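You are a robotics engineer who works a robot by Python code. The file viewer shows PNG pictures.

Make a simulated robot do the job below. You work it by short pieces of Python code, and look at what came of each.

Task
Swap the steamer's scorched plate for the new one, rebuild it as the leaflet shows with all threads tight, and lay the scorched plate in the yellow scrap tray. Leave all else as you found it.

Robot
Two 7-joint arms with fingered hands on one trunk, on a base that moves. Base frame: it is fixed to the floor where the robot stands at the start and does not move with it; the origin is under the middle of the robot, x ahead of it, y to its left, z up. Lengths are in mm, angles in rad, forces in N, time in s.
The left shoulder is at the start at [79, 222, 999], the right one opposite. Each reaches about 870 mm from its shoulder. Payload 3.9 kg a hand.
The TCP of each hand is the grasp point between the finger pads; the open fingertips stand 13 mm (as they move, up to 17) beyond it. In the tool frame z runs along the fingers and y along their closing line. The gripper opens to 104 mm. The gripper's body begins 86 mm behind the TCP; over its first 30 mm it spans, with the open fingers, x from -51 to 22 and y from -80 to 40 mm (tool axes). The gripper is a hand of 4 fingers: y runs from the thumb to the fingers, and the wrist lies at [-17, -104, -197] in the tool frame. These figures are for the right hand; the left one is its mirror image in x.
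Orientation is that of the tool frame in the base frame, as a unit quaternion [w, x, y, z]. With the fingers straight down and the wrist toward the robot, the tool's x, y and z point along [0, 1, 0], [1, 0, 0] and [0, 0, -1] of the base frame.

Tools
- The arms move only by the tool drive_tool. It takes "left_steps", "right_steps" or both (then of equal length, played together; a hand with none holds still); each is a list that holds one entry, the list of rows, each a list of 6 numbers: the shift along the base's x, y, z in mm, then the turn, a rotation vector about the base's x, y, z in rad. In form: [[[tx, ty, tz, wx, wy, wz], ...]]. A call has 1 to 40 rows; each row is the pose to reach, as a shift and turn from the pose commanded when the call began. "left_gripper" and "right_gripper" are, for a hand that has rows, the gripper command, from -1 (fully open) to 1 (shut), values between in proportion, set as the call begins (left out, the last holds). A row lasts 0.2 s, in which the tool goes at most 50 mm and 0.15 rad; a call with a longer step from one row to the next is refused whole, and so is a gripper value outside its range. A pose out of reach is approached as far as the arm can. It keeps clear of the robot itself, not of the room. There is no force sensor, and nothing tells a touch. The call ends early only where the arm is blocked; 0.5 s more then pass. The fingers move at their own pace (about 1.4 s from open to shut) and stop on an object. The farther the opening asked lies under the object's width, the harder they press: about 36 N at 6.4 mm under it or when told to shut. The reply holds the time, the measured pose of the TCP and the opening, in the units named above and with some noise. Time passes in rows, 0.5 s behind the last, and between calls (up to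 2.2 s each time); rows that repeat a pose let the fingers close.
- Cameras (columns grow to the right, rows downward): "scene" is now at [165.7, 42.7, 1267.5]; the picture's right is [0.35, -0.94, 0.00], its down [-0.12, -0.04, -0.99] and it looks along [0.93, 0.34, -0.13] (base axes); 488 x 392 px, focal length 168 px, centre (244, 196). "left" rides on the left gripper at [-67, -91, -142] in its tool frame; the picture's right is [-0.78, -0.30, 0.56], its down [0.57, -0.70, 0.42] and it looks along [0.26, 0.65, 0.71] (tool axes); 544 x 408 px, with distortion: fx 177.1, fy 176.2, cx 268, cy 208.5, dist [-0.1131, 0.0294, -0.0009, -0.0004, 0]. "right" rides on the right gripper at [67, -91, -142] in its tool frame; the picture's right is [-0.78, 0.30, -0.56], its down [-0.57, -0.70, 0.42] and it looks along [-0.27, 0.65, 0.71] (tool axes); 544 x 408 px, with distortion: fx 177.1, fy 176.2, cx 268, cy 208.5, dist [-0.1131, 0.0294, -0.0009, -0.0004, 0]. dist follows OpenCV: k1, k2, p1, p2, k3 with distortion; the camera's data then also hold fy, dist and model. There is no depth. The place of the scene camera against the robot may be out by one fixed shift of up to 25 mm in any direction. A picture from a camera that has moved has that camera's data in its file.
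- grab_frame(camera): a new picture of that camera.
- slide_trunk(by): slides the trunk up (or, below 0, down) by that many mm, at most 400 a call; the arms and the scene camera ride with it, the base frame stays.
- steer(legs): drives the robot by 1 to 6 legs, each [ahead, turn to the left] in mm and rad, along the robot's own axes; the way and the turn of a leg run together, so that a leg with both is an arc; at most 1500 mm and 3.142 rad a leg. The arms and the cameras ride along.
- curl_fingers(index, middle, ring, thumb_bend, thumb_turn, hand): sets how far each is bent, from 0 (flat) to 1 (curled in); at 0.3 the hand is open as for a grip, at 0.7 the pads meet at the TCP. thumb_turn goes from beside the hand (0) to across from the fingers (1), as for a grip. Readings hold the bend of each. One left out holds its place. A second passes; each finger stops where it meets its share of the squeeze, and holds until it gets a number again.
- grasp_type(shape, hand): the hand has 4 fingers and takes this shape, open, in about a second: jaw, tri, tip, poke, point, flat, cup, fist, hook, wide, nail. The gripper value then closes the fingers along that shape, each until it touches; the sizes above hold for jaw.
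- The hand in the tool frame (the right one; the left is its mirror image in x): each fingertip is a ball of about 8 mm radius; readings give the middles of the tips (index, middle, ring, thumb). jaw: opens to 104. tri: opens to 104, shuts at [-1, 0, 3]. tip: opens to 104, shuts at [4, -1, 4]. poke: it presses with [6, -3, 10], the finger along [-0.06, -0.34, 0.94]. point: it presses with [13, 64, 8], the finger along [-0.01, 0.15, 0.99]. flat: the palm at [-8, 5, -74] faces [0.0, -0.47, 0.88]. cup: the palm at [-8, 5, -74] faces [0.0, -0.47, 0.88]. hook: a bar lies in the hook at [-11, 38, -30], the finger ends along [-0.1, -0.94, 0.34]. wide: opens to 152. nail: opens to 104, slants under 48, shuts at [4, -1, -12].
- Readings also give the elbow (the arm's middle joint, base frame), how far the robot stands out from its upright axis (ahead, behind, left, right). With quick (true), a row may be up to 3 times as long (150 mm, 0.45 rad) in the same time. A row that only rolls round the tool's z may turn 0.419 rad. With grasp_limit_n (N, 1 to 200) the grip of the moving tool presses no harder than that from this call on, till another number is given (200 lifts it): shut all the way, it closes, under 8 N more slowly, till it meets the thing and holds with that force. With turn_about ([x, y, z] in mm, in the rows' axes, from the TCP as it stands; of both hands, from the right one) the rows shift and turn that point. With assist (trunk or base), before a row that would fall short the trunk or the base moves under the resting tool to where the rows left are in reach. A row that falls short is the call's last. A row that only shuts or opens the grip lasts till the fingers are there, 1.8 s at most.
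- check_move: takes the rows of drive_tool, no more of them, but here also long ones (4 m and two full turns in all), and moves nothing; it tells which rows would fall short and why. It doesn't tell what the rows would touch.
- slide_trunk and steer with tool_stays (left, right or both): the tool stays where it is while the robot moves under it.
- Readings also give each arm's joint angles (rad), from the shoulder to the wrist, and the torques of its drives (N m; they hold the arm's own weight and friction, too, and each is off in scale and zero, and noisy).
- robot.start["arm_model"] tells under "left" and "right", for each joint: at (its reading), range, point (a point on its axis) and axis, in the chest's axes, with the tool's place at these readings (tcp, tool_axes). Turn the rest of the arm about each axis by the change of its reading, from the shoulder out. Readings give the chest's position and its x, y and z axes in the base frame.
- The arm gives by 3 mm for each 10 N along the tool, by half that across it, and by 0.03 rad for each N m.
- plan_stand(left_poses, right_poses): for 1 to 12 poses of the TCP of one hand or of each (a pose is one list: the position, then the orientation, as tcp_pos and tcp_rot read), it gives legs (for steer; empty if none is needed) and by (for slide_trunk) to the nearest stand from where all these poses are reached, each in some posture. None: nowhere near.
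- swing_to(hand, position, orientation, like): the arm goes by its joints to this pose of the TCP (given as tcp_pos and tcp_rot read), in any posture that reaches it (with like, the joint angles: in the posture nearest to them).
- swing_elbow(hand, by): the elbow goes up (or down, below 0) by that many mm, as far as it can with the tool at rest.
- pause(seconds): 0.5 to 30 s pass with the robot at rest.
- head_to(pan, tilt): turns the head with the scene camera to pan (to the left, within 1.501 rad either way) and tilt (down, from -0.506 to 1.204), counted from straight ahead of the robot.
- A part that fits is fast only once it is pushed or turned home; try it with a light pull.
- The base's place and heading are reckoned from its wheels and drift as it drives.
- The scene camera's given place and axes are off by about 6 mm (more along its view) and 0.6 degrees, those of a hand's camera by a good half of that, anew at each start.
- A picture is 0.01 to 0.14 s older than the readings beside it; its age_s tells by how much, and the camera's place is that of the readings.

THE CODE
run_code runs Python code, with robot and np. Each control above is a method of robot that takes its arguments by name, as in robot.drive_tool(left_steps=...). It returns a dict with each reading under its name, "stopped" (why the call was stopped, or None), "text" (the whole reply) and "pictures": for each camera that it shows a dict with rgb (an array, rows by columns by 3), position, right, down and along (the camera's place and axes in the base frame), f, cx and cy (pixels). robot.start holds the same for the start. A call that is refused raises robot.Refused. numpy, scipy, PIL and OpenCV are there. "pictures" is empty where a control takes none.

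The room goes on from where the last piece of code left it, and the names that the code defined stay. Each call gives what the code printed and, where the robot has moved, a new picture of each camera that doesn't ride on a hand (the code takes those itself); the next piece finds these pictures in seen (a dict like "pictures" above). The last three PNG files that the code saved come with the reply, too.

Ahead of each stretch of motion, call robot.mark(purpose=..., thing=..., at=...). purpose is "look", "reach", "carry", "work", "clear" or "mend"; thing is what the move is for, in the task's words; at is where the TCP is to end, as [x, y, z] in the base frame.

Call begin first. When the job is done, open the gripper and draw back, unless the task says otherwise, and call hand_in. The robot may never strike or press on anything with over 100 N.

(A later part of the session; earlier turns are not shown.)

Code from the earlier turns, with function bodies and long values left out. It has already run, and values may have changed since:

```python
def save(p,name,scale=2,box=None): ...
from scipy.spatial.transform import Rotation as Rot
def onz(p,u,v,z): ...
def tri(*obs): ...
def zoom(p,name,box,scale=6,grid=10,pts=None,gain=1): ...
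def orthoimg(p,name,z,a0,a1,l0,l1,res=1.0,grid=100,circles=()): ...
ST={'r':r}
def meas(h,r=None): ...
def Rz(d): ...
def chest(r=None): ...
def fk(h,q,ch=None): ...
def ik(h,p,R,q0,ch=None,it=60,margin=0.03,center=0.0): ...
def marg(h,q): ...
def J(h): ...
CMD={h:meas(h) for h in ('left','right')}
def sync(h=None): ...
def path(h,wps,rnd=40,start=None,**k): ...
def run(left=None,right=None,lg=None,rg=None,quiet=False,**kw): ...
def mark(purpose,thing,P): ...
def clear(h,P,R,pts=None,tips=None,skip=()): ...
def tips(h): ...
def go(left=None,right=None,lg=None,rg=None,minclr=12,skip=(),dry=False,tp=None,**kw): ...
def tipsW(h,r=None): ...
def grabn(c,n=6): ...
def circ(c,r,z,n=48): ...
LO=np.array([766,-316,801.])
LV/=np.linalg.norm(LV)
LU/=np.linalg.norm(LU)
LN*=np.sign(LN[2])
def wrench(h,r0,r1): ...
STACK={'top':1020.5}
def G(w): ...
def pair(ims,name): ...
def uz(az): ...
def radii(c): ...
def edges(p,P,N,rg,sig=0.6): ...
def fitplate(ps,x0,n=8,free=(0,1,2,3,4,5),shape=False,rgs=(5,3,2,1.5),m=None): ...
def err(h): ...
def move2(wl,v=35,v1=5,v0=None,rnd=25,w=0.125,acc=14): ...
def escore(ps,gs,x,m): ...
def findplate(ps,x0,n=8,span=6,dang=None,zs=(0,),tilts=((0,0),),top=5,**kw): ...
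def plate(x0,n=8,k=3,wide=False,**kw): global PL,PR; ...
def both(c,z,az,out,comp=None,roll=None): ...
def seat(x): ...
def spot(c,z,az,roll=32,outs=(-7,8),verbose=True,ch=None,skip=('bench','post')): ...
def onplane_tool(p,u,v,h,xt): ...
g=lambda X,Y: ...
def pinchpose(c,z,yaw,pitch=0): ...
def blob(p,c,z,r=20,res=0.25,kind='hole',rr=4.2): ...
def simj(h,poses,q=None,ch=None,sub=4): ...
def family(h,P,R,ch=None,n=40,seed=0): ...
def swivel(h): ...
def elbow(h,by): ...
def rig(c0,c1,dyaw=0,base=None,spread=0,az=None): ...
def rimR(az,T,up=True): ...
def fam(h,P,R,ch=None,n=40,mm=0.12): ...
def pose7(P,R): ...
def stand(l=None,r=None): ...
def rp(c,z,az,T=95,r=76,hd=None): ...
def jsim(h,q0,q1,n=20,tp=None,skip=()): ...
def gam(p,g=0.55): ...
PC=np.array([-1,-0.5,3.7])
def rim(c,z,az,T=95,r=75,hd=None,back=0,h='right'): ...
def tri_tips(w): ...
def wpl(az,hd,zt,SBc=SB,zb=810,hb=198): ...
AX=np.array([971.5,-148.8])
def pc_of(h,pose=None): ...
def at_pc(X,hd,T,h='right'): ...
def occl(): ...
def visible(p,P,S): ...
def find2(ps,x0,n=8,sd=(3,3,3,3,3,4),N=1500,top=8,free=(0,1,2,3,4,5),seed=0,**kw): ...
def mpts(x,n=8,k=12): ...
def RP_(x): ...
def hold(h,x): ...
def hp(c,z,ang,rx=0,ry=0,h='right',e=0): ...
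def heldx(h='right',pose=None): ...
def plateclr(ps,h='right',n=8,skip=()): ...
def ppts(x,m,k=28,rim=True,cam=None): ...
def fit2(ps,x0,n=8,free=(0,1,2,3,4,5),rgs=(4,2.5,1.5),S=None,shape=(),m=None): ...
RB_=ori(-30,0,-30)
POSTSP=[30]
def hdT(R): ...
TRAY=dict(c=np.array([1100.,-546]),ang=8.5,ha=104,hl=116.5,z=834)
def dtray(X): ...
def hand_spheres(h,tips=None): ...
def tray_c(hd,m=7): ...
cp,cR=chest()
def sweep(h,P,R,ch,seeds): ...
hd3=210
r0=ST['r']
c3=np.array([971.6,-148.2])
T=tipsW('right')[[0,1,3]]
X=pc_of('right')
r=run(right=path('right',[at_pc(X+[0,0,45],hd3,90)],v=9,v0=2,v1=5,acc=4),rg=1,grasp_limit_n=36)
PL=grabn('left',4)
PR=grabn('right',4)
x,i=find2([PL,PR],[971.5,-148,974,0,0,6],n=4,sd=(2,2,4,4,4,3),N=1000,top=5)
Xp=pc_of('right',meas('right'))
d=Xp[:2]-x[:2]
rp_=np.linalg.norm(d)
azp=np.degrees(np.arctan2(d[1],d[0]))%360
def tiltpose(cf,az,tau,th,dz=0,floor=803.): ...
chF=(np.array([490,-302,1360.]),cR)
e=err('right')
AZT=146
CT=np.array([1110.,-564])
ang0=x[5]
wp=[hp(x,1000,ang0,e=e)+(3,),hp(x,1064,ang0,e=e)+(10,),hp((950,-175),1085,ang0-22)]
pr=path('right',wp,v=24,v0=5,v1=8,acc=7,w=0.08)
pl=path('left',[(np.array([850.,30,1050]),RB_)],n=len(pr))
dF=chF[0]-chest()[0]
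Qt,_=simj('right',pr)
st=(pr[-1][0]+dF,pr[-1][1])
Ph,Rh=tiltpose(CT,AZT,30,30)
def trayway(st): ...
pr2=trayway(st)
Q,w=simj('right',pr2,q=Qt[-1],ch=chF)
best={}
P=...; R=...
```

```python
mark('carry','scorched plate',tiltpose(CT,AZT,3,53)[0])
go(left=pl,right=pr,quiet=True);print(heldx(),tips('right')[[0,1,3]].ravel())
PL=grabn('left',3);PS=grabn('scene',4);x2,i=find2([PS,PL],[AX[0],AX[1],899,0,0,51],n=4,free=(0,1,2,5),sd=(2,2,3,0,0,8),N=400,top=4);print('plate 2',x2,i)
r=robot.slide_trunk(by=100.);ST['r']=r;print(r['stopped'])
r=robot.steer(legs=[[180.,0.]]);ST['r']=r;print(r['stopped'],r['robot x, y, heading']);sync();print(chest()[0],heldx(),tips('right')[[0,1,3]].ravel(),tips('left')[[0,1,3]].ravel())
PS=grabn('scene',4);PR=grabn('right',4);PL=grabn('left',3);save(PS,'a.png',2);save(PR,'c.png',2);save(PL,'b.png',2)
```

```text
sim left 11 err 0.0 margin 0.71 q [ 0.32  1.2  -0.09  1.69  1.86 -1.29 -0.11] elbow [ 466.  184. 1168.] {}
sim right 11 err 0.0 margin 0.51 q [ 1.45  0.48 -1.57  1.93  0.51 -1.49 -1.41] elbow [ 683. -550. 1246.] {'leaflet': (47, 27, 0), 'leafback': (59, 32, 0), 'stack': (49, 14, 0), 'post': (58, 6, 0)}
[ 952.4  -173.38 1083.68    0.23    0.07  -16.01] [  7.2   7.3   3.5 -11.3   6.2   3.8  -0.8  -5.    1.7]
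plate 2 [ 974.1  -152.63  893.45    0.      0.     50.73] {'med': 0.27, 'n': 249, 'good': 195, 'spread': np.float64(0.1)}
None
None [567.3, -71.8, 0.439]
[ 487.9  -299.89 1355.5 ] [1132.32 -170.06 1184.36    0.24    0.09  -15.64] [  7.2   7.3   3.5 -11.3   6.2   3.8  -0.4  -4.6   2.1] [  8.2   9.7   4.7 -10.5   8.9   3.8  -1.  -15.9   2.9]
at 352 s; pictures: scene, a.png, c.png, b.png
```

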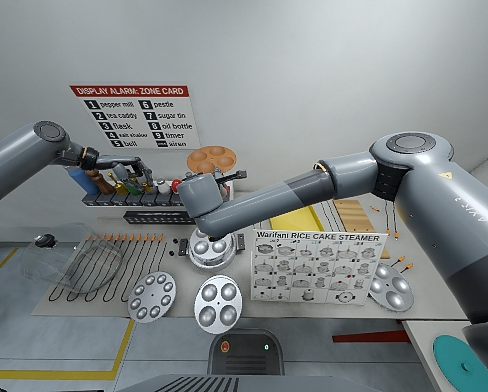

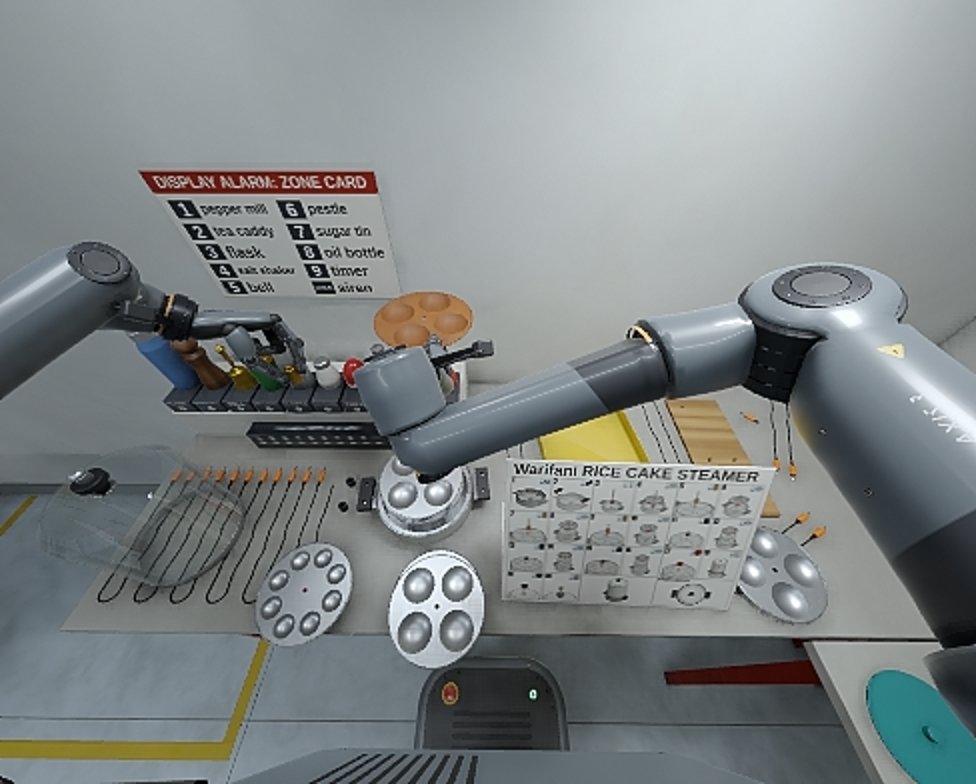

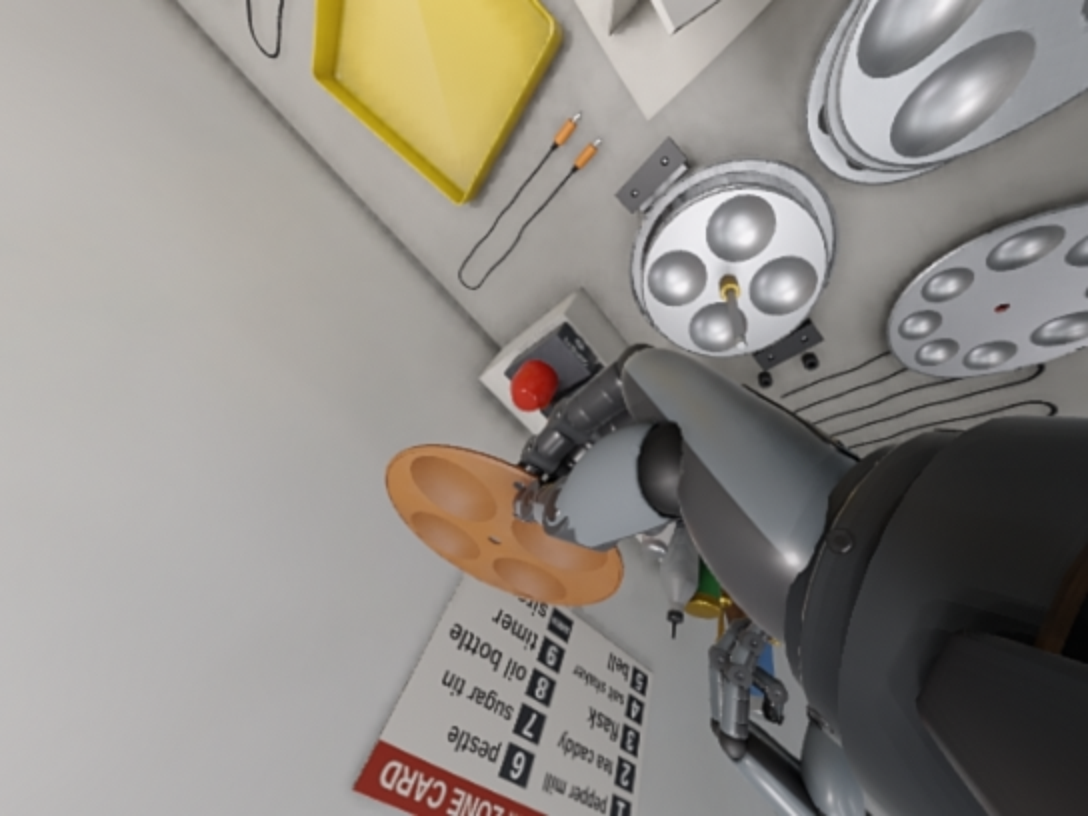

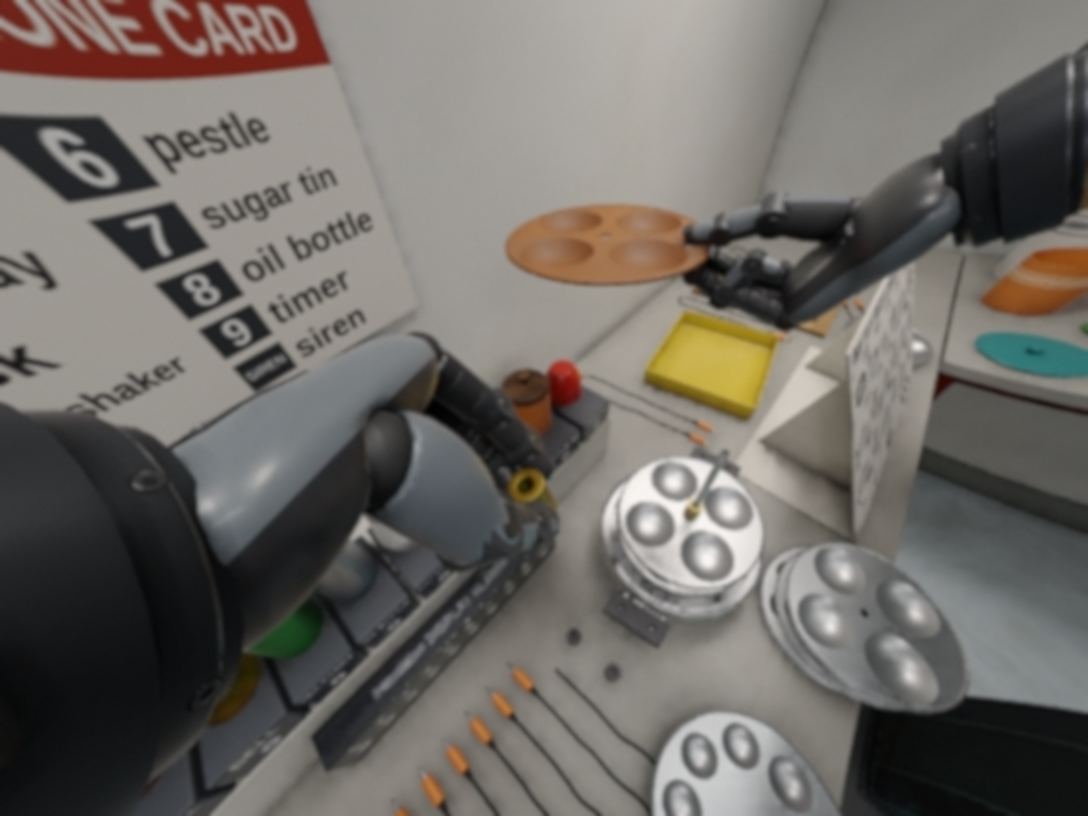

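```python
def traypts(z=None):
    ha,hl=TRAY['ha'],TRAY['hl'];c=np.array([[-ha,hl],[ha,hl],[ha,-hl],[-ha,-hl],[-ha,hl]]);Q=np.concatenate([np.linspace(c[i],c[i+1],12) for i in range(4)])
    return np.c_[Q,np.full(len(Q),z or TRAY['z'])]@Rz(TRAY['ang']).T+np.r_[TRAY['c'],0]
LTOP=np.array([[918,-314,1066],[766,-316,801]])
zoom(PR,'c.png',(145,0,300,115),7,pts=traypts());zoom(PL,'b.png',(310,140,450,280),7,pts=np.r_[traypts(),LTOP]);zoom(PS,'a.png',(240,190,400,315),6,pts=np.r_[traypts(),LTOP])
```

```text
at 352 s; pictures: c.png, b.png, a.png
```

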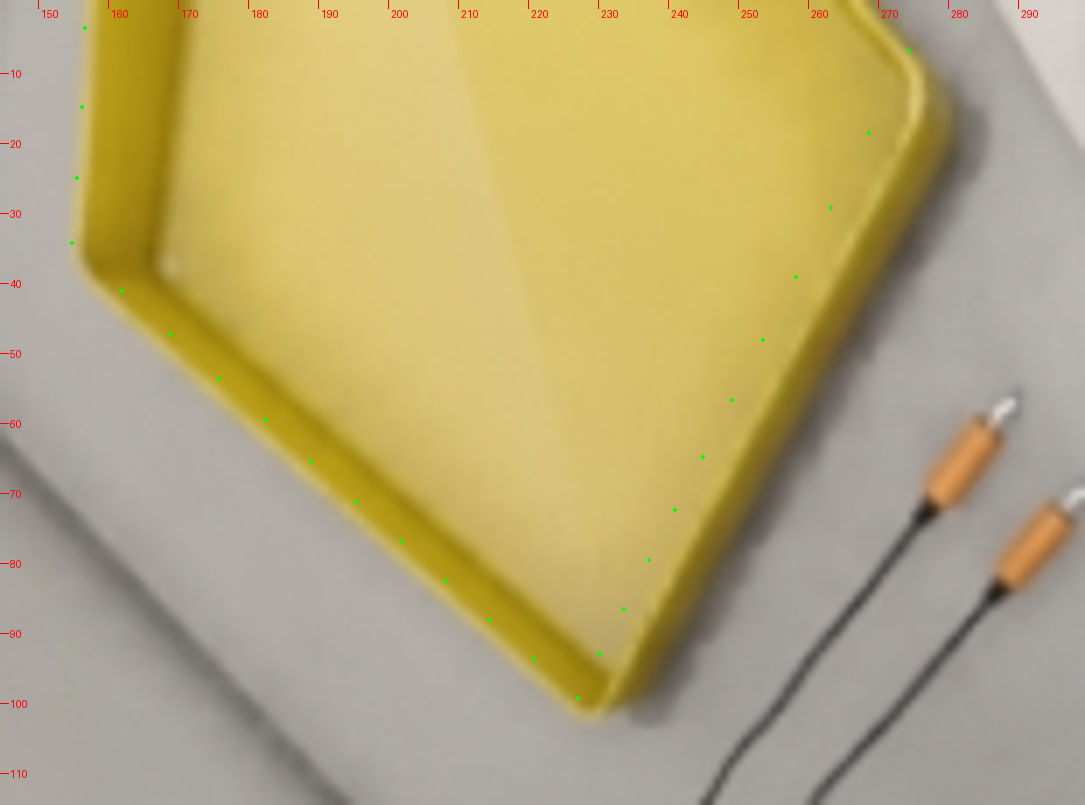

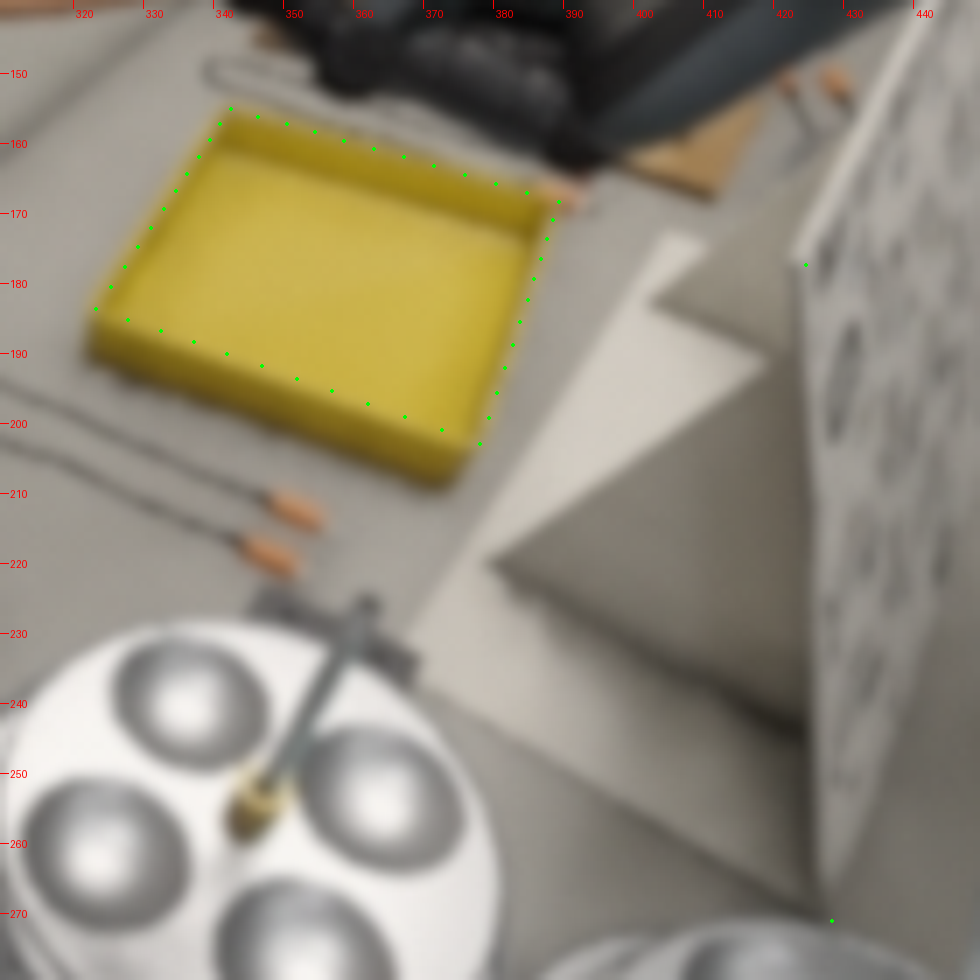

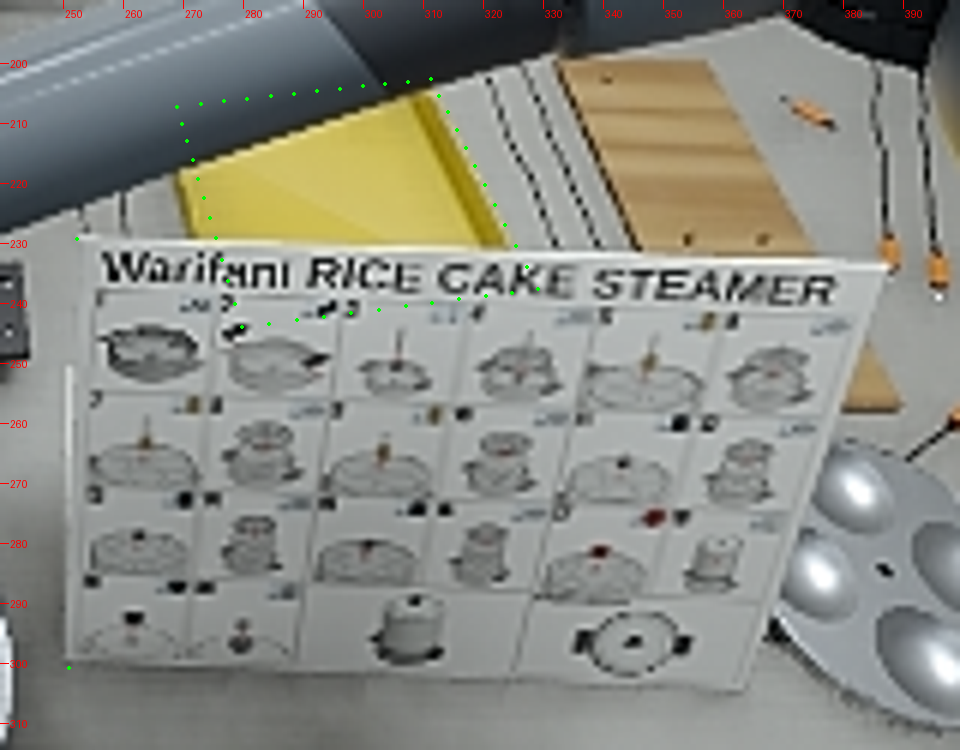

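```python
BLc=tri((PR,229.5,103.5),(PL,322.5,185));BRc=tri((PR,155,36.5),(PL,342.5,155));FLc=tri((PR,278,10.5),(PL,377.5,205));print(BLc,BRc,FLc)
for z in (824,828,832): print(z,[onz(PR,*uv,z)[:2].round(1) for uv in ((229.5,103.5),(155,36.5),(278,10.5))],[onz(PS,*uv,z)[:2].round() for uv in ((269,218),(272,228),(312,205),(324,230))])
print('floor corner BR',onz(PR,167,38.5,803).round(1), 'wall bottoms',onz(PR,235,101,801.5).round(1),onz(PR,281,15,801.5).round(1))
print(find2([PR],[AX[0],AX[1],898,0,0,51],n=4,free=(0,1,2,5),sd=(2,2,3,0,0,3),N=200,top=3),find2([PR,PL],[AX[0],AX[1],898,0,0,51],n=4,free=(0,1,2,5),sd=(2,2,3,0,0,3),N=200,top=3))
```

```text
(array([1183.1, -402.1,  839.4]), [2.0, 2.0]) (array([1218.3, -638.4,  840.1]), [1.3, 1.3]) (array([ 978.2, -438.1,  831.6]), [0.3, 0.3])
824 [array([1194.3, -406.8]), array([1230.3, -652.1]), array([ 979.3, -440.8])] [array([1125., -411.]), array([1067., -421.]), array([1212., -651.]), array([1060., -670.])]
828 [array([1192. , -405.7]), array([1227.7, -648.9]), array([ 978.9, -439.4])] [array([1122., -411.]), array([1065., -420.]), array([1209., -649.]), array([1058., -668.])]
832 [array([1189.7, -404.6]), array([1225.1, -645.7]), array([ 978.5, -438. ])] [array([1119., -410.]), array([1062., -420.]), array([1206., -647.]), array([1055., -666.])]
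floor corner BR [1219.9 -637.9  803. ] wall bottoms [1188.9 -405.3  801.5] [ 981.5 -439.2  801.5]
(array([ 973.01, -143.14,  888.15,    0.  ,    0.  ,   50.91]), {'med': 0.3, 'n': 159, 'good': 118, 'spread': np.float64(0.1)}) (array([ 971.81, -147.08,  898.59,    0.  ,    0.  ,   50.75]), {'med': 0.31, 'n': 379, 'good': 269, 'spread': np.float64(0.1)})
at 352 s; pictures: none, as the robot has not moved
```

```python
TRAY.update(c=np.array([1100.5,-540.5]),ang=9,ha=106,hl=120.5,z=833);CT=np.array([1110.5,-560])
Ph,Rh=tiltpose(CT,AZT,30,30)
pr=path('right',[hp((1125,-330),1170,ang0-50)+(60,),(Ph+[5,25,215],tiltpose(CT,AZT+4,30,18)[1],50),(Ph+[0,0,60],Rh)],v=38,v0=8,v1=8,acc=9,w=0.1)
plateclr(pr,n=4);go(right=pr,minclr=20);print(swivel('right'),tips('right')[[0,1,3]].ravel())
PR=grabn('right',4);PL=grabn('left',3);PS=grabn('scene',3);xh=heldx();print(xh,find2([PR],xh,n=4,sd=(2,2,2,2,2,2),N=200,top=3))
zoom(PR,'c.png',(0,0,544,408),2,grid=50,pts=np.r_[traypts(),circ(CT,87,817,48)]);save(PS,'a.png',2)
```

```text
plate {'tray': (37, 16)}
sim right 17 err 0.0 margin 0.37 q [ 1.18  0.79 -1.69  1.64  1.03 -1.35 -1.15] elbow [ 826. -654. 1300.] {'leaflet': (48, 32, 16), 'leafback': (56, 27, 16)}
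right t 356.3 P [1065.9  -530.21  944.4 ] dP [-0.3   0.09 -1.33] dR [-0.15 -0.07 -0.25] open 0.2 q [ 1.05  0.78 -1.52  1.62  0.94 -1.44 -1.21] tq [16.75  5.11  7.79  2.51 -1.12 -0.39 -0.04]
(92, array([ 813., -660., 1270.])) [  7.2   7.3   3.5 -11.3   6.2   3.8  -0.4  -4.6   2.1]
[1120.1  -566.82  907.6    17.84   24.35  -75.57] (array([1119.43, -568.02,  906.48,   18.11,   24.65,  -75.53]), {'med': 0.19, 'n': 191, 'good': 165, 'spread': np.float64(0.2)})
at 356 s; pictures: scene, c.png, a.png
```

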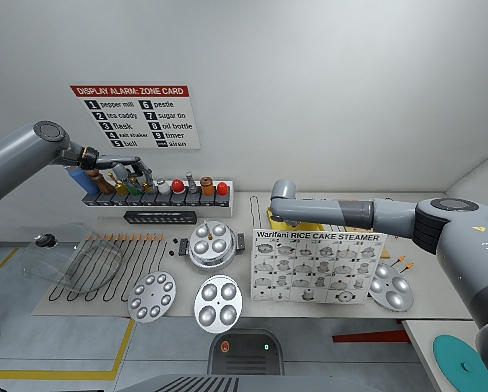

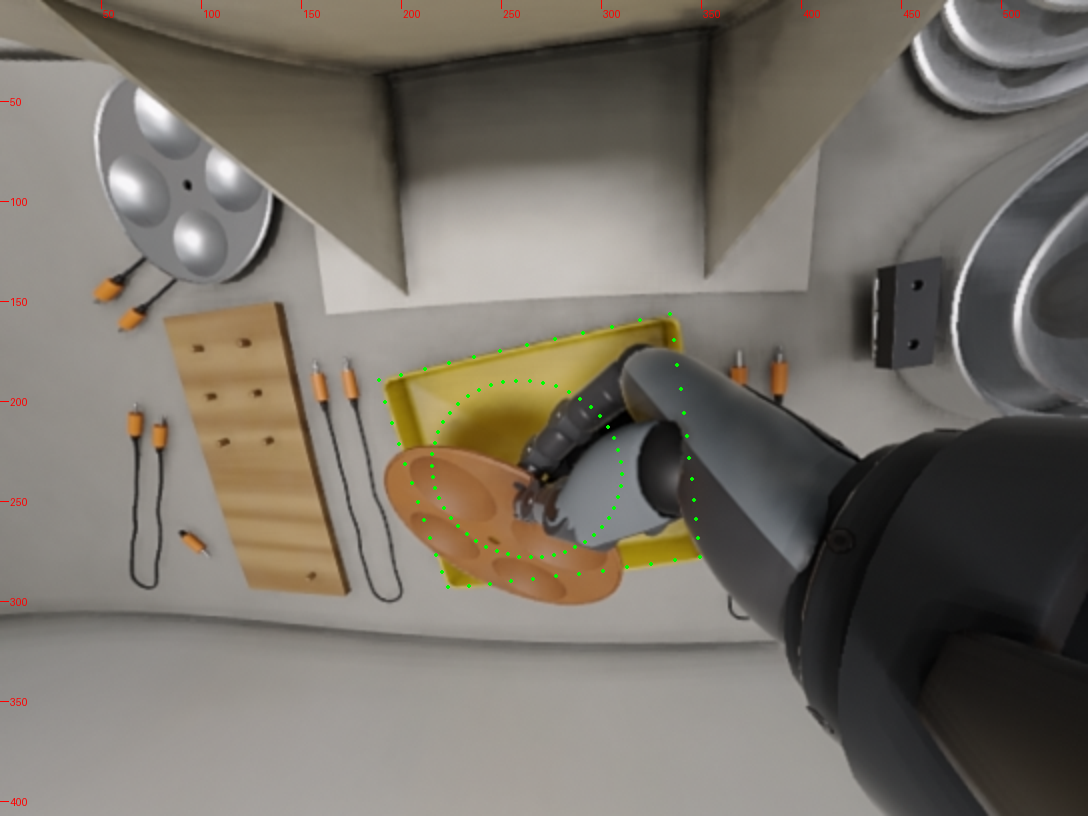

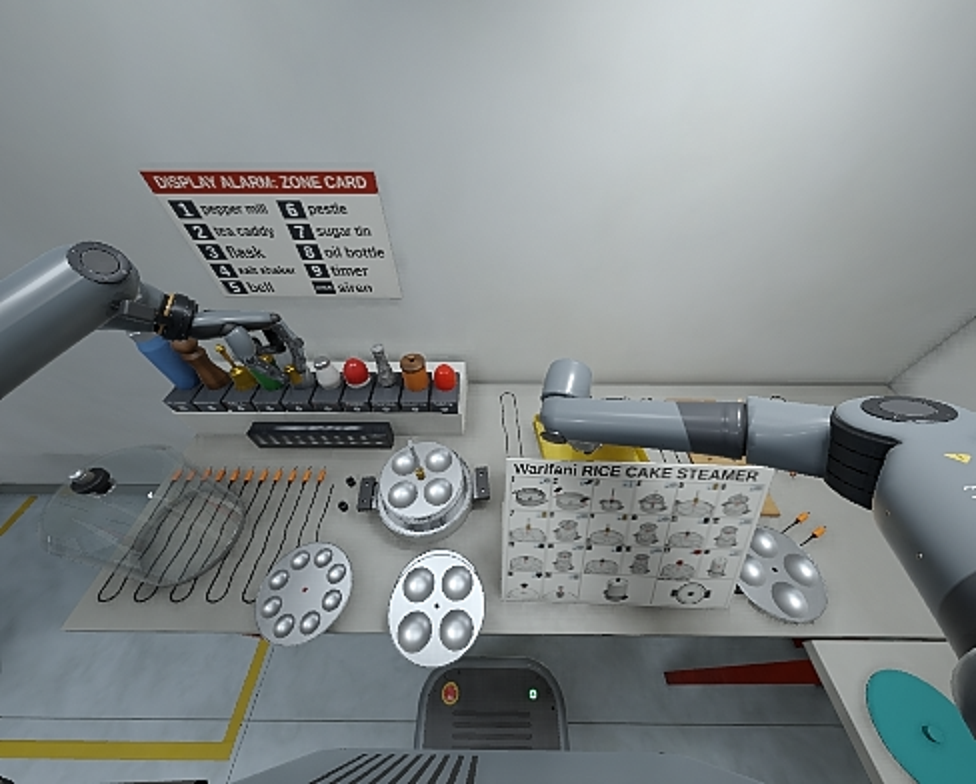

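```python
TRAY['c']=np.array([1101.,-536.5]);CT=np.array([1110.,-555]);e=err('right')
p1=path('right',[tiltpose(CT,AZT,30,30,dz=2.5)],v=12,v0=8,v1=3,acc=4)
p2=path('right',[tiltpose(CT,AZT,tau,th,dz=dz) for tau,th,dz in ((26,33,0),(20,39,0),(15,44,0),(10,49,0),(4,54,0))],start=p1[-1],v=9,v0=4,v1=3,w=0.07,rnd=5)
def clrj(h,ps,tp,q=None,ch=None,skip=()):
    Q,w=simj(h,ps,q=q,ch=ch);best={}
    for n_,((P,R),q) in enumerate(zip(ps,Q)):
        for k,v in clear(h,P,R,fk(h,q,ch)[2],tp,skip).items():
            if k not in best or v[0]<best[k][0]:best[k]=v+(n_,)
    print('least-motion',round(w,1),Q[-1].round(2),{k:v for k,v in best.items() if v[0]<60});return Q
Q=clrj('right',p1+p2,tri_tips(4));plateclr(p1,n=4);go(right=p1+p2,dry=True,minclr=0)
```

```text
least-motion 0.1 [ 0.96  0.53 -1.45  1.1   1.3  -1.3  -1.66] {'bench': (10, 6, 13), 'leaflet': (10, 39, 13), 'leafback': (25, 38, 9), 'tray': (13, 16, 13)}
plate {'bench': (6, 5), 'tray': (7, 3)}
sim right 14 err 0.0 margin 0.59 q [ 0.95  0.53 -1.43  1.1   1.28 -1.31 -1.66] elbow [ 813. -602. 1216.] {'bench': (12, 6, 13), 'leaflet': (9, 38, 7), 'leafback': (23, 38, 9), 'tray': (13, 16, 13)}
dry ok
at 356 s; pictures: scene
```

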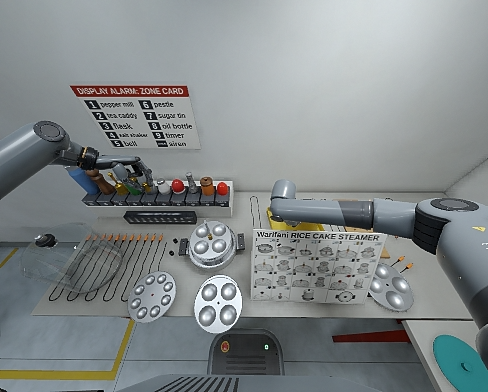

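```python
elbow('right',70)
Q=clrj('right',p1+p2,tri_tips(4));print(min(marg('right',q) for q in Q));go(right=p1+p2,dry=True,minclr=0)
```

```text
None (116, array([ 845., -631., 1345.]))
right t 357.5 P [1065.9  -529.99  944.6 ] dP [-0.31  0.31 -1.13] dR [-0.18  0.08 -0.23] open 0.2 q [ 1.38  0.75 -1.94  1.63  1.18 -1.19 -1.07] tq [17.07  4.42  6.63  0.17 -1.02 -0.42 -0.02]
least-motion 0.1 [ 1.14  0.51 -1.79  1.08  1.58 -1.13 -1.64] {'bench': (10, 6, 13), 'leaflet': (29, 32, 4), 'leafback': (32, 5, 10), 'tray': (13, 16, 13)}
0.5951629261940703
sim right 14 err 0.0 margin 0.71 q [ 0.95  0.51 -1.44  1.07  1.28 -1.3  -1.67] elbow [ 812. -598. 1219.] {'bench': (12, 6, 13), 'leaflet': (10, 39, 13), 'leafback': (25, 38, 9), 'tray': (13, 16, 13)}
dry ok
at 358 s; pictures: scene
```

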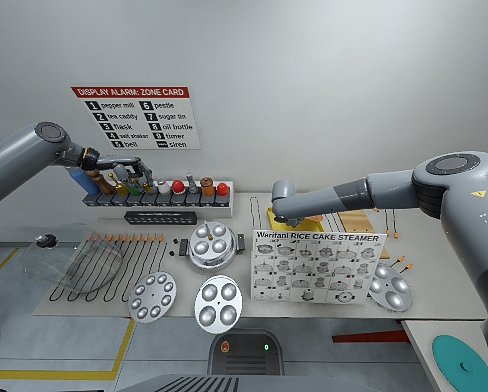

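```python
r0=ST['r'];r=run(right=p1);print(wrench('right',r0,r)[0],swivel('right'),heldx())
Q=clrj('right',p2,tri_tips(4))
lc=min(clear('right',P,R,fk('right',q)[2],tri_tips(4))['leaflet'][0] for (P,R),q in zip(p2,Q));assert lc>20
r0=r;r=run(right=p2[:-3],rg=1,grasp_limit_n=4);print(wrench('right',r0,r)[0],swivel('right'),tips('right')[[0,1,3]].ravel(),tipsW('right')[[0,1,3]])
PR=grabn('right',4);PL=grabn('left',3)
xs,i=find2([PR],np.r_[CT,826,5,7,-73],n=4,sd=(3,3,3,4,4,4),N=800,top=4);print(xs,i)
zoom(PR,'c.png',(110,110,400,380),3.6,grid=20,pts=np.r_[traypts(),mpts(xs,4)]);zoom(PL,'b.png',(310,110,450,230),7)
```

```text
right t 359.0 P [1065.63 -524.58  888.5 ] dP [-0.08  0.72  0.27] dR [-0.18  0.08 -0.23] open 0.2 q [ 1.27  0.64 -1.96  1.47  1.14 -1.13 -1.07] tq [16.93  4.82  5.68  0.22 -1.04 -0.42 -0.02]
[ 0.4 -0.8 -1. ] (115, array([ 845., -611., 1304.])) [1119.74 -561.18  851.57   17.83   24.5   -75.59]
least-motion 0.1 [ 1.14  0.51 -1.78  1.09  1.58 -1.13 -1.64] {'bench': (10, 6, 7), 'leaflet': (32, 32, 0), 'leafback': (32, 5, 4), 'tray': (13, 16, 7)}
right t 360.5 P [1053.82 -516.97  849.9 ] dP [ 0.34  0.08 -0.22] dR [ 0.17 -0.47 -0.  ] open 0.2 q [ 1.2   0.6  -1.87  1.32  1.36 -1.08 -1.35] tq [17.07  4.77  5.54  0.72 -0.66 -0.21  0.02]
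[-0.6  0.7 -0.2] (114, array([ 840., -605., 1281.])) [  7.4   9.9   3.6 -11.6   6.5   4.7   0.1  -5.7   3.5] [[1044.38 -521.21  842.25]
 [1058.95 -508.78  839.62]
 [1058.97 -520.97  851.4 ]]
[1111.4  -559.55  828.9     6.82   13.61  -72.6 ] {'med': 0.31, 'n': 218, 'good': 176, 'spread': np.float64(0.0)}
at 360 s; pictures: scene, c.png, b.png
```

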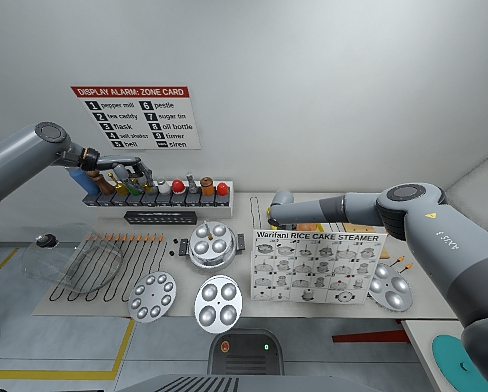

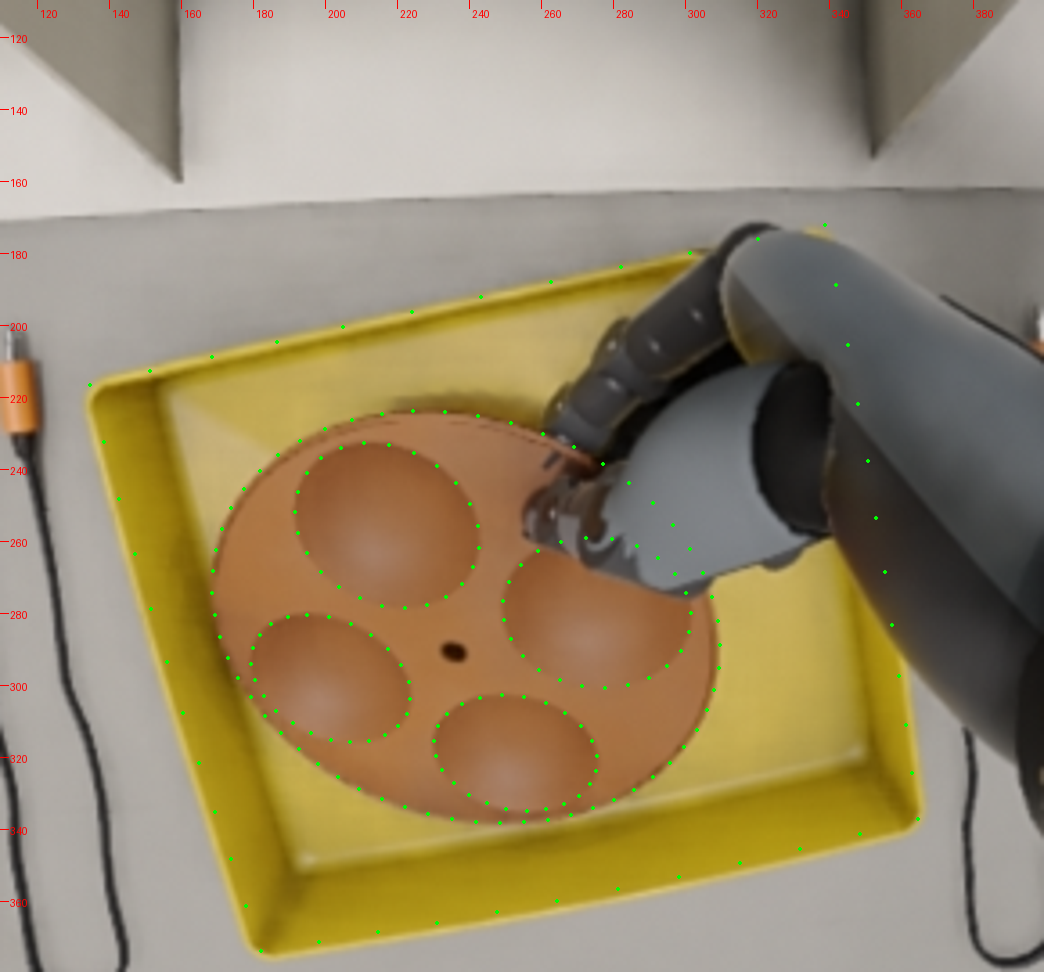

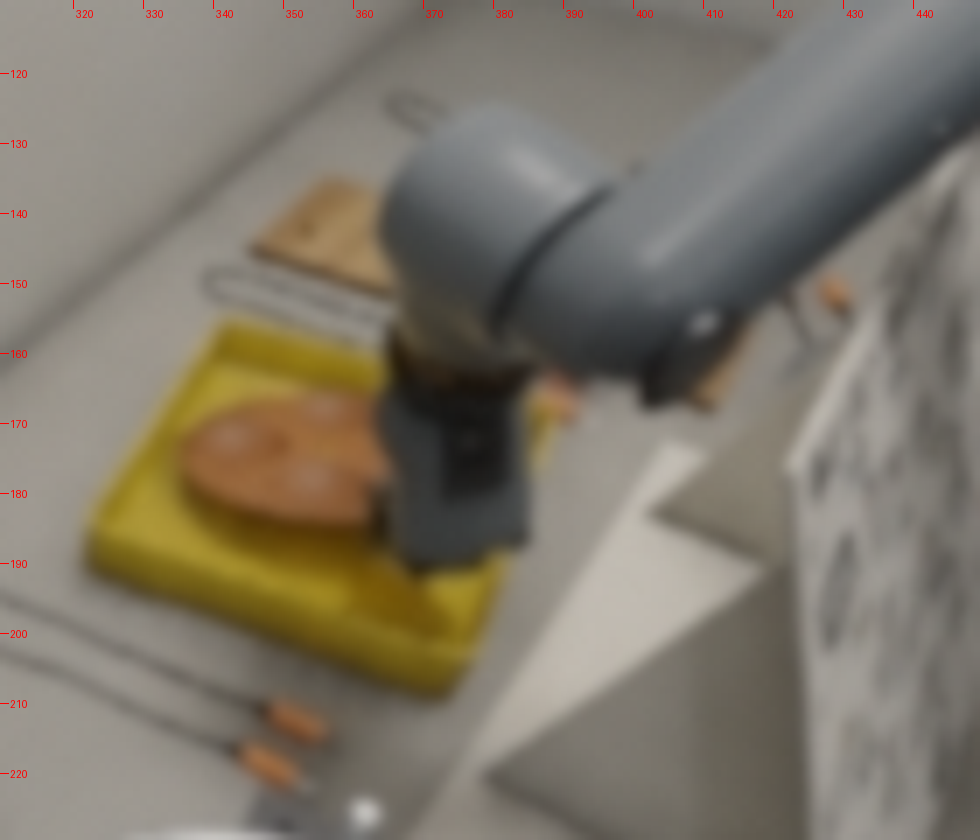

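```python
p3=path('right',[tiltpose(CT,AZT,tau,th) for tau,th in ((10,49),(3,54))],v=8,v0=5,v1=3,w=0.07,rnd=5)
r0=ST['r'];r=run(right=p3);print(wrench('right',r0,r)[0],swivel('right'),tips('right')[[0,1,3]].ravel(),tipsW('right')[[0,1,3]])
PR=grabn('right',3);xs,i=find2([PR],np.r_[CT,819,1,2,-73],n=4,sd=(3,3,3,3,3,3),N=500,top=3);print(xs,i)
mark('clear','scorched plate',CMD['right'][0]+[0,0,200])
P,R=CMD['right'];r0=r
r=run(right=[(P+uz(130)*1.0*k+[0,0,0.3*k],R) for k in range(1,6)],rg=G(24),grasp_limit_n=10);print(wrench('right',r0,r)[0],tips('right')[[0,1,3]].ravel())
PR=grabn('right',4);xs,i=find2([PR],np.r_[xs[:2],817,0,0,xs[5]],n=4,sd=(3,3,3,3,3,3),N=500,top=3);print(xs,i)
T=tipsW('right')[[0,1,3]];print(T,np.linalg.norm(T[:,:2]-xs[:2],axis=1))
zoom(PR,'c.png',(110,110,400,380),3.6,grid=20,pts=np.r_[traypts(),mpts(xs,4),T])
```

```text
right t 361.8 P [1050.75 -514.79  827.6 ] dP [ 1.6  -0.66  1.05] dR [ 0.07 -0.64 -0.09] open 0.2 q [ 1.13  0.52 -1.77  1.1   1.56 -1.13 -1.63] tq [15.39  3.45  4.82  0.29 -0.44  0.02 -0.14]
[ 0.4  0.2 -4.2] (112, array([ 836., -588., 1257.])) [  7.8  15.    5.5 -10.9   7.1   6.5   0.5  -8.9   3.5] [[1036.85 -517.51  816.86]
 [1054.07 -506.75  815.94]
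 [1058.16 -520.48  829.72]]
[1111.53 -560.27  819.75    0.93    2.25  -71.6 ] {'med': 0.25, 'n': 229, 'good': 196, 'spread': np.float64(0.1)}
right t 363.3 P [1045.57 -509.78  830.1 ] dP [-0.37  0.53  2.05] dR [ 0.31 -0.06 -0.1 ] open 26.1 q [ 1.16  0.53 -1.79  1.12  1.59 -1.12 -1.62] tq [15.76  3.5   4.62  1.12 -0.07 -0.04 -0.02]
[-1.4  0.6  1.5] [  9.4  19.8   4.6 -11.2  21.8   1.7  -0.2 -20.8   3.1]
[1109.85 -557.36  817.23   -0.03    0.07  -71.93] {'med': 0.27, 'n': 228, 'good': 194, 'spread': np.float64(0.1)}
[[1026.76 -511.3   818.04]
 [1036.5  -493.17  814.43]
 [1062.13 -519.54  838.63]] [95.   97.47 60.89]
at 363 s; pictures: scene, c.png
```

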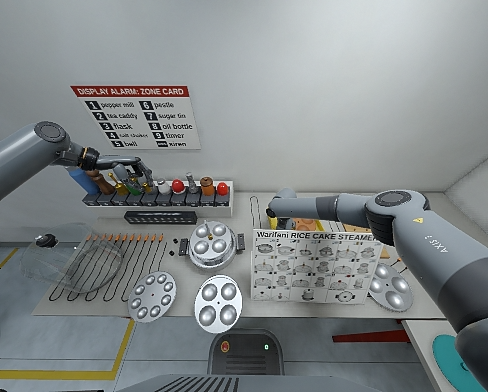

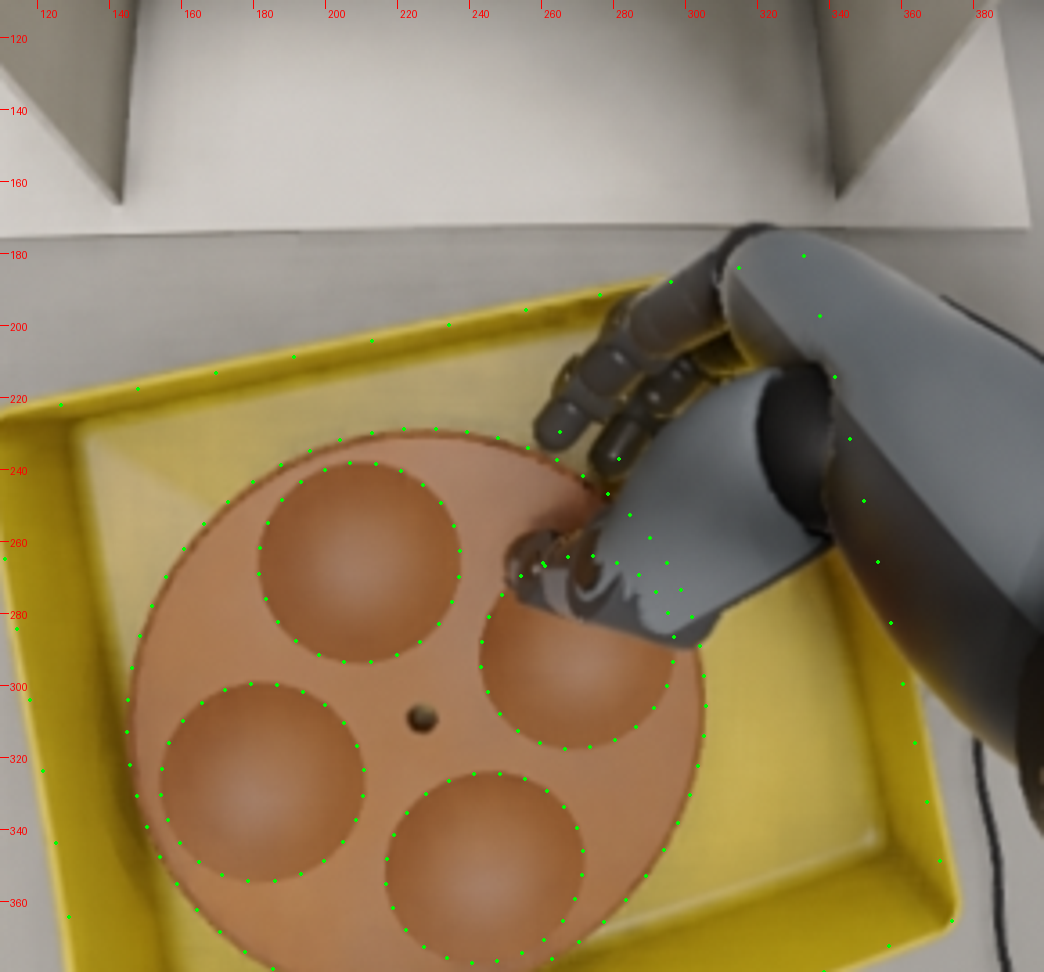

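```python
P,R=CMD['right'];XS=xs.copy()
pr=path('right',[(P+3*uz(135)+[0,0,14],R,5),(P+3*uz(135)+[0,0,70],R,40),(np.array([1060.,-600,1050]),rimR(135,45),60),(np.array([1020.,-740,1150]),rimR(145,55))],v=42,v0=6,v1=12,acc=10)
Q=clrj('right',pr,tri_tips(24));print(min(marg('right',q) for q in Q))
lc=min(clear('right',P,R,fk('right',q)[2],tri_tips(24))['leaflet'][0] for (P,R),q in zip(pr,Q));assert lc>20
go(right=pr,minclr=0)
# the ride back
ch0=chest();o=[]
for da in range(0,-181,-30):
    ch=(ch0[0]+[da,0,0],ch0[1]);row=[]
    for h in ('left','right'):
        P,R,pts,_=fk(h,J(h),ch);c_=clear(h,P,R,pts,tips(h));k=min(c_,key=lambda k:c_[k][0]);row.append((k,c_[k][0]))
    o.append(row)
print(o)
PR=grabn('right',4);PS=grabn('scene',4)
xn,i=find2([PR,PS],[820,-880,818,0,0,0],n=4,sd=(6,6,3,2,2,10),N=1200,top=5);print(xn,i)
zoom(PR,'c.png',(0,0,544,408),2,grid=50,pts=mpts(xn,4))
```

```text
least-motion 0.2 [ 1.53  1.78 -1.77  2.17  1.34 -1.11 -1.75] {'bench': (15, 6, 0), 'leaflet': (41, 38, 0), 'leafback': (30, 5, 0), 'tray': (13, 2, 0)}
0.34015946160596533
sim right 13 err 0.0 margin 0.34 q [ 1.09  1.78 -1.29  2.17  1.34 -1.17 -1.77] elbow [ 630. -797. 1435.] {'bench': (15, 6, 0), 'leaflet': (36, 39, 0), 'leafback': (30, 5, 0), 'tray': (12, 2, 0)}
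right t 366.5 P [1019.84 -739.57 1151.4 ] dP [-0.16  0.43  1.4 ] dR [ 0.08 -0.12  0.09] open 23.3 q [ 1.49  1.79 -1.72  2.18  1.35 -1.12 -1.76] tq [10.49  3.    7.76 -0.53 -1.17 -0.05  0.06]
[[('shelf', 70), ('leaflet', 84)], [('shelf', 96), ('leaflet', 72)], [('shelf', 122), ('leaflet', 62)], [('shelf', 150), ('leaflet', 56)], [('shelf', 179), ('leaflet', 57)], [('dome', 205), ('leaflet', 70)], [('dome', 205), ('leaflet', 90)]]
[ 825.2  -873.32  812.1    13.95   -1.82    1.31] {'med': 0.5, 'n': 314, 'good': 156, 'spread': np.float64(12.8)}
at 366 s; pictures: scene, c.png
```

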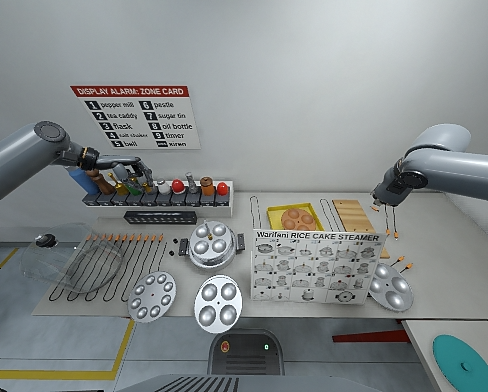

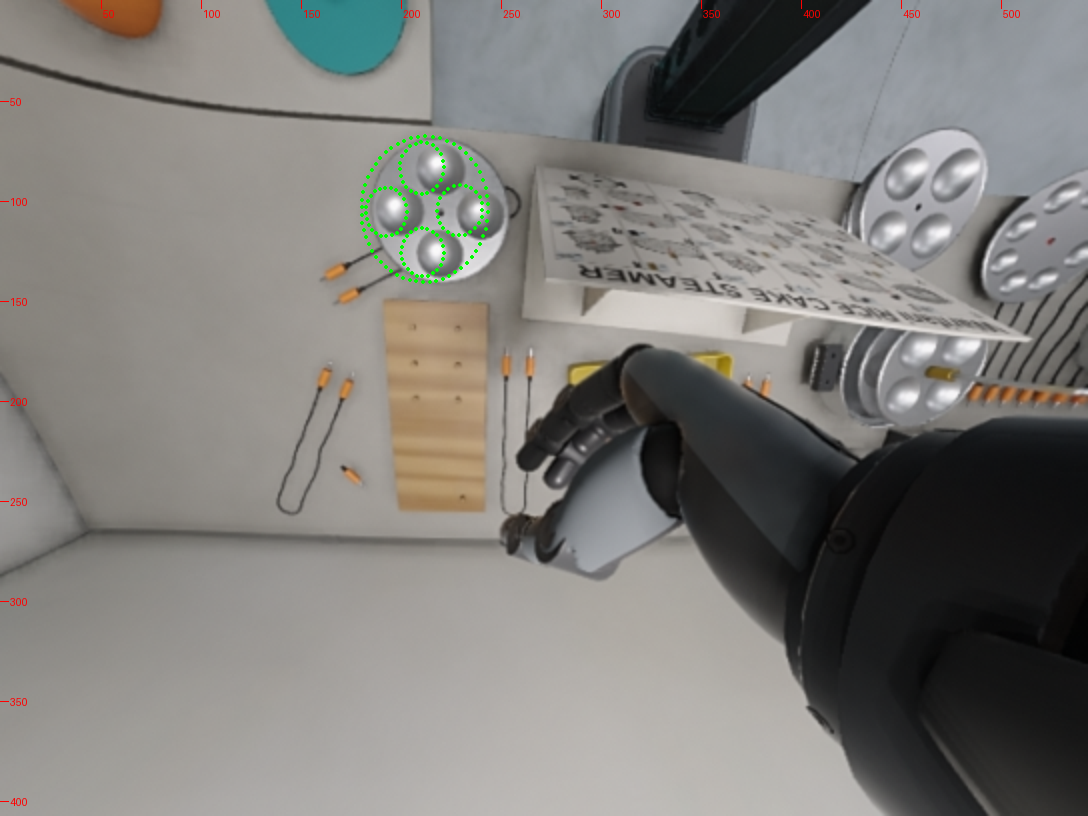

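```python
c=onz(PR,220.5,106,817);print(c)
xn,i=find2([PR],np.r_[c,0,0,2],n=4,sd=(2,2,3,2,2,4),N=600,top=4);print(xn,i)
xn2,i=find2([PR,PS],xn,n=4,sd=(2,2,3,2,2,2),N=400,top=4);print(xn2,i)
pair([orthoimg(PR,None,803,660,980,-1020,-700,res=0.6,grid=20),orthoimg(PS,None,803,660,980,-1020,-700,res=0.6,grid=20)],'a.png')
zoom(PR,'c.png',(150,40,300,170),7,pts=np.r_[mpts(xn,4),[[766,-750,801]],[[918,-750,1066]]])
print(LO,LU,LV,LN, [LO+LU*310*i+LV*432*j for i in (0,1) for j in (0,1)])
```

```text
[ 826.99 -846.98  817.  ]
[ 823.58 -851.43  800.89    0.22   -2.52    0.42] {'med': 0.29, 'n': 268, 'good': 205, 'spread': np.float64(0.3)}
[ 826.41 -849.4   814.99    1.94   -4.55    0.84] {'med': 0.28, 'n': 463, 'good': 322, 'spread': np.float64(0.0)}
[ 766. -316.  801.] [ 0.5  -0.01  0.87] [-0.02 -1.    0.  ] [-0.87  0.02  0.5 ] [array([ 766., -316.,  801.]), array([ 758.23, -747.93,  801.  ]), array([ 920.96, -318.79, 1069.48]), array([ 913.18, -750.72, 1069.48])]
at 366 s; pictures: a.png, c.png
```

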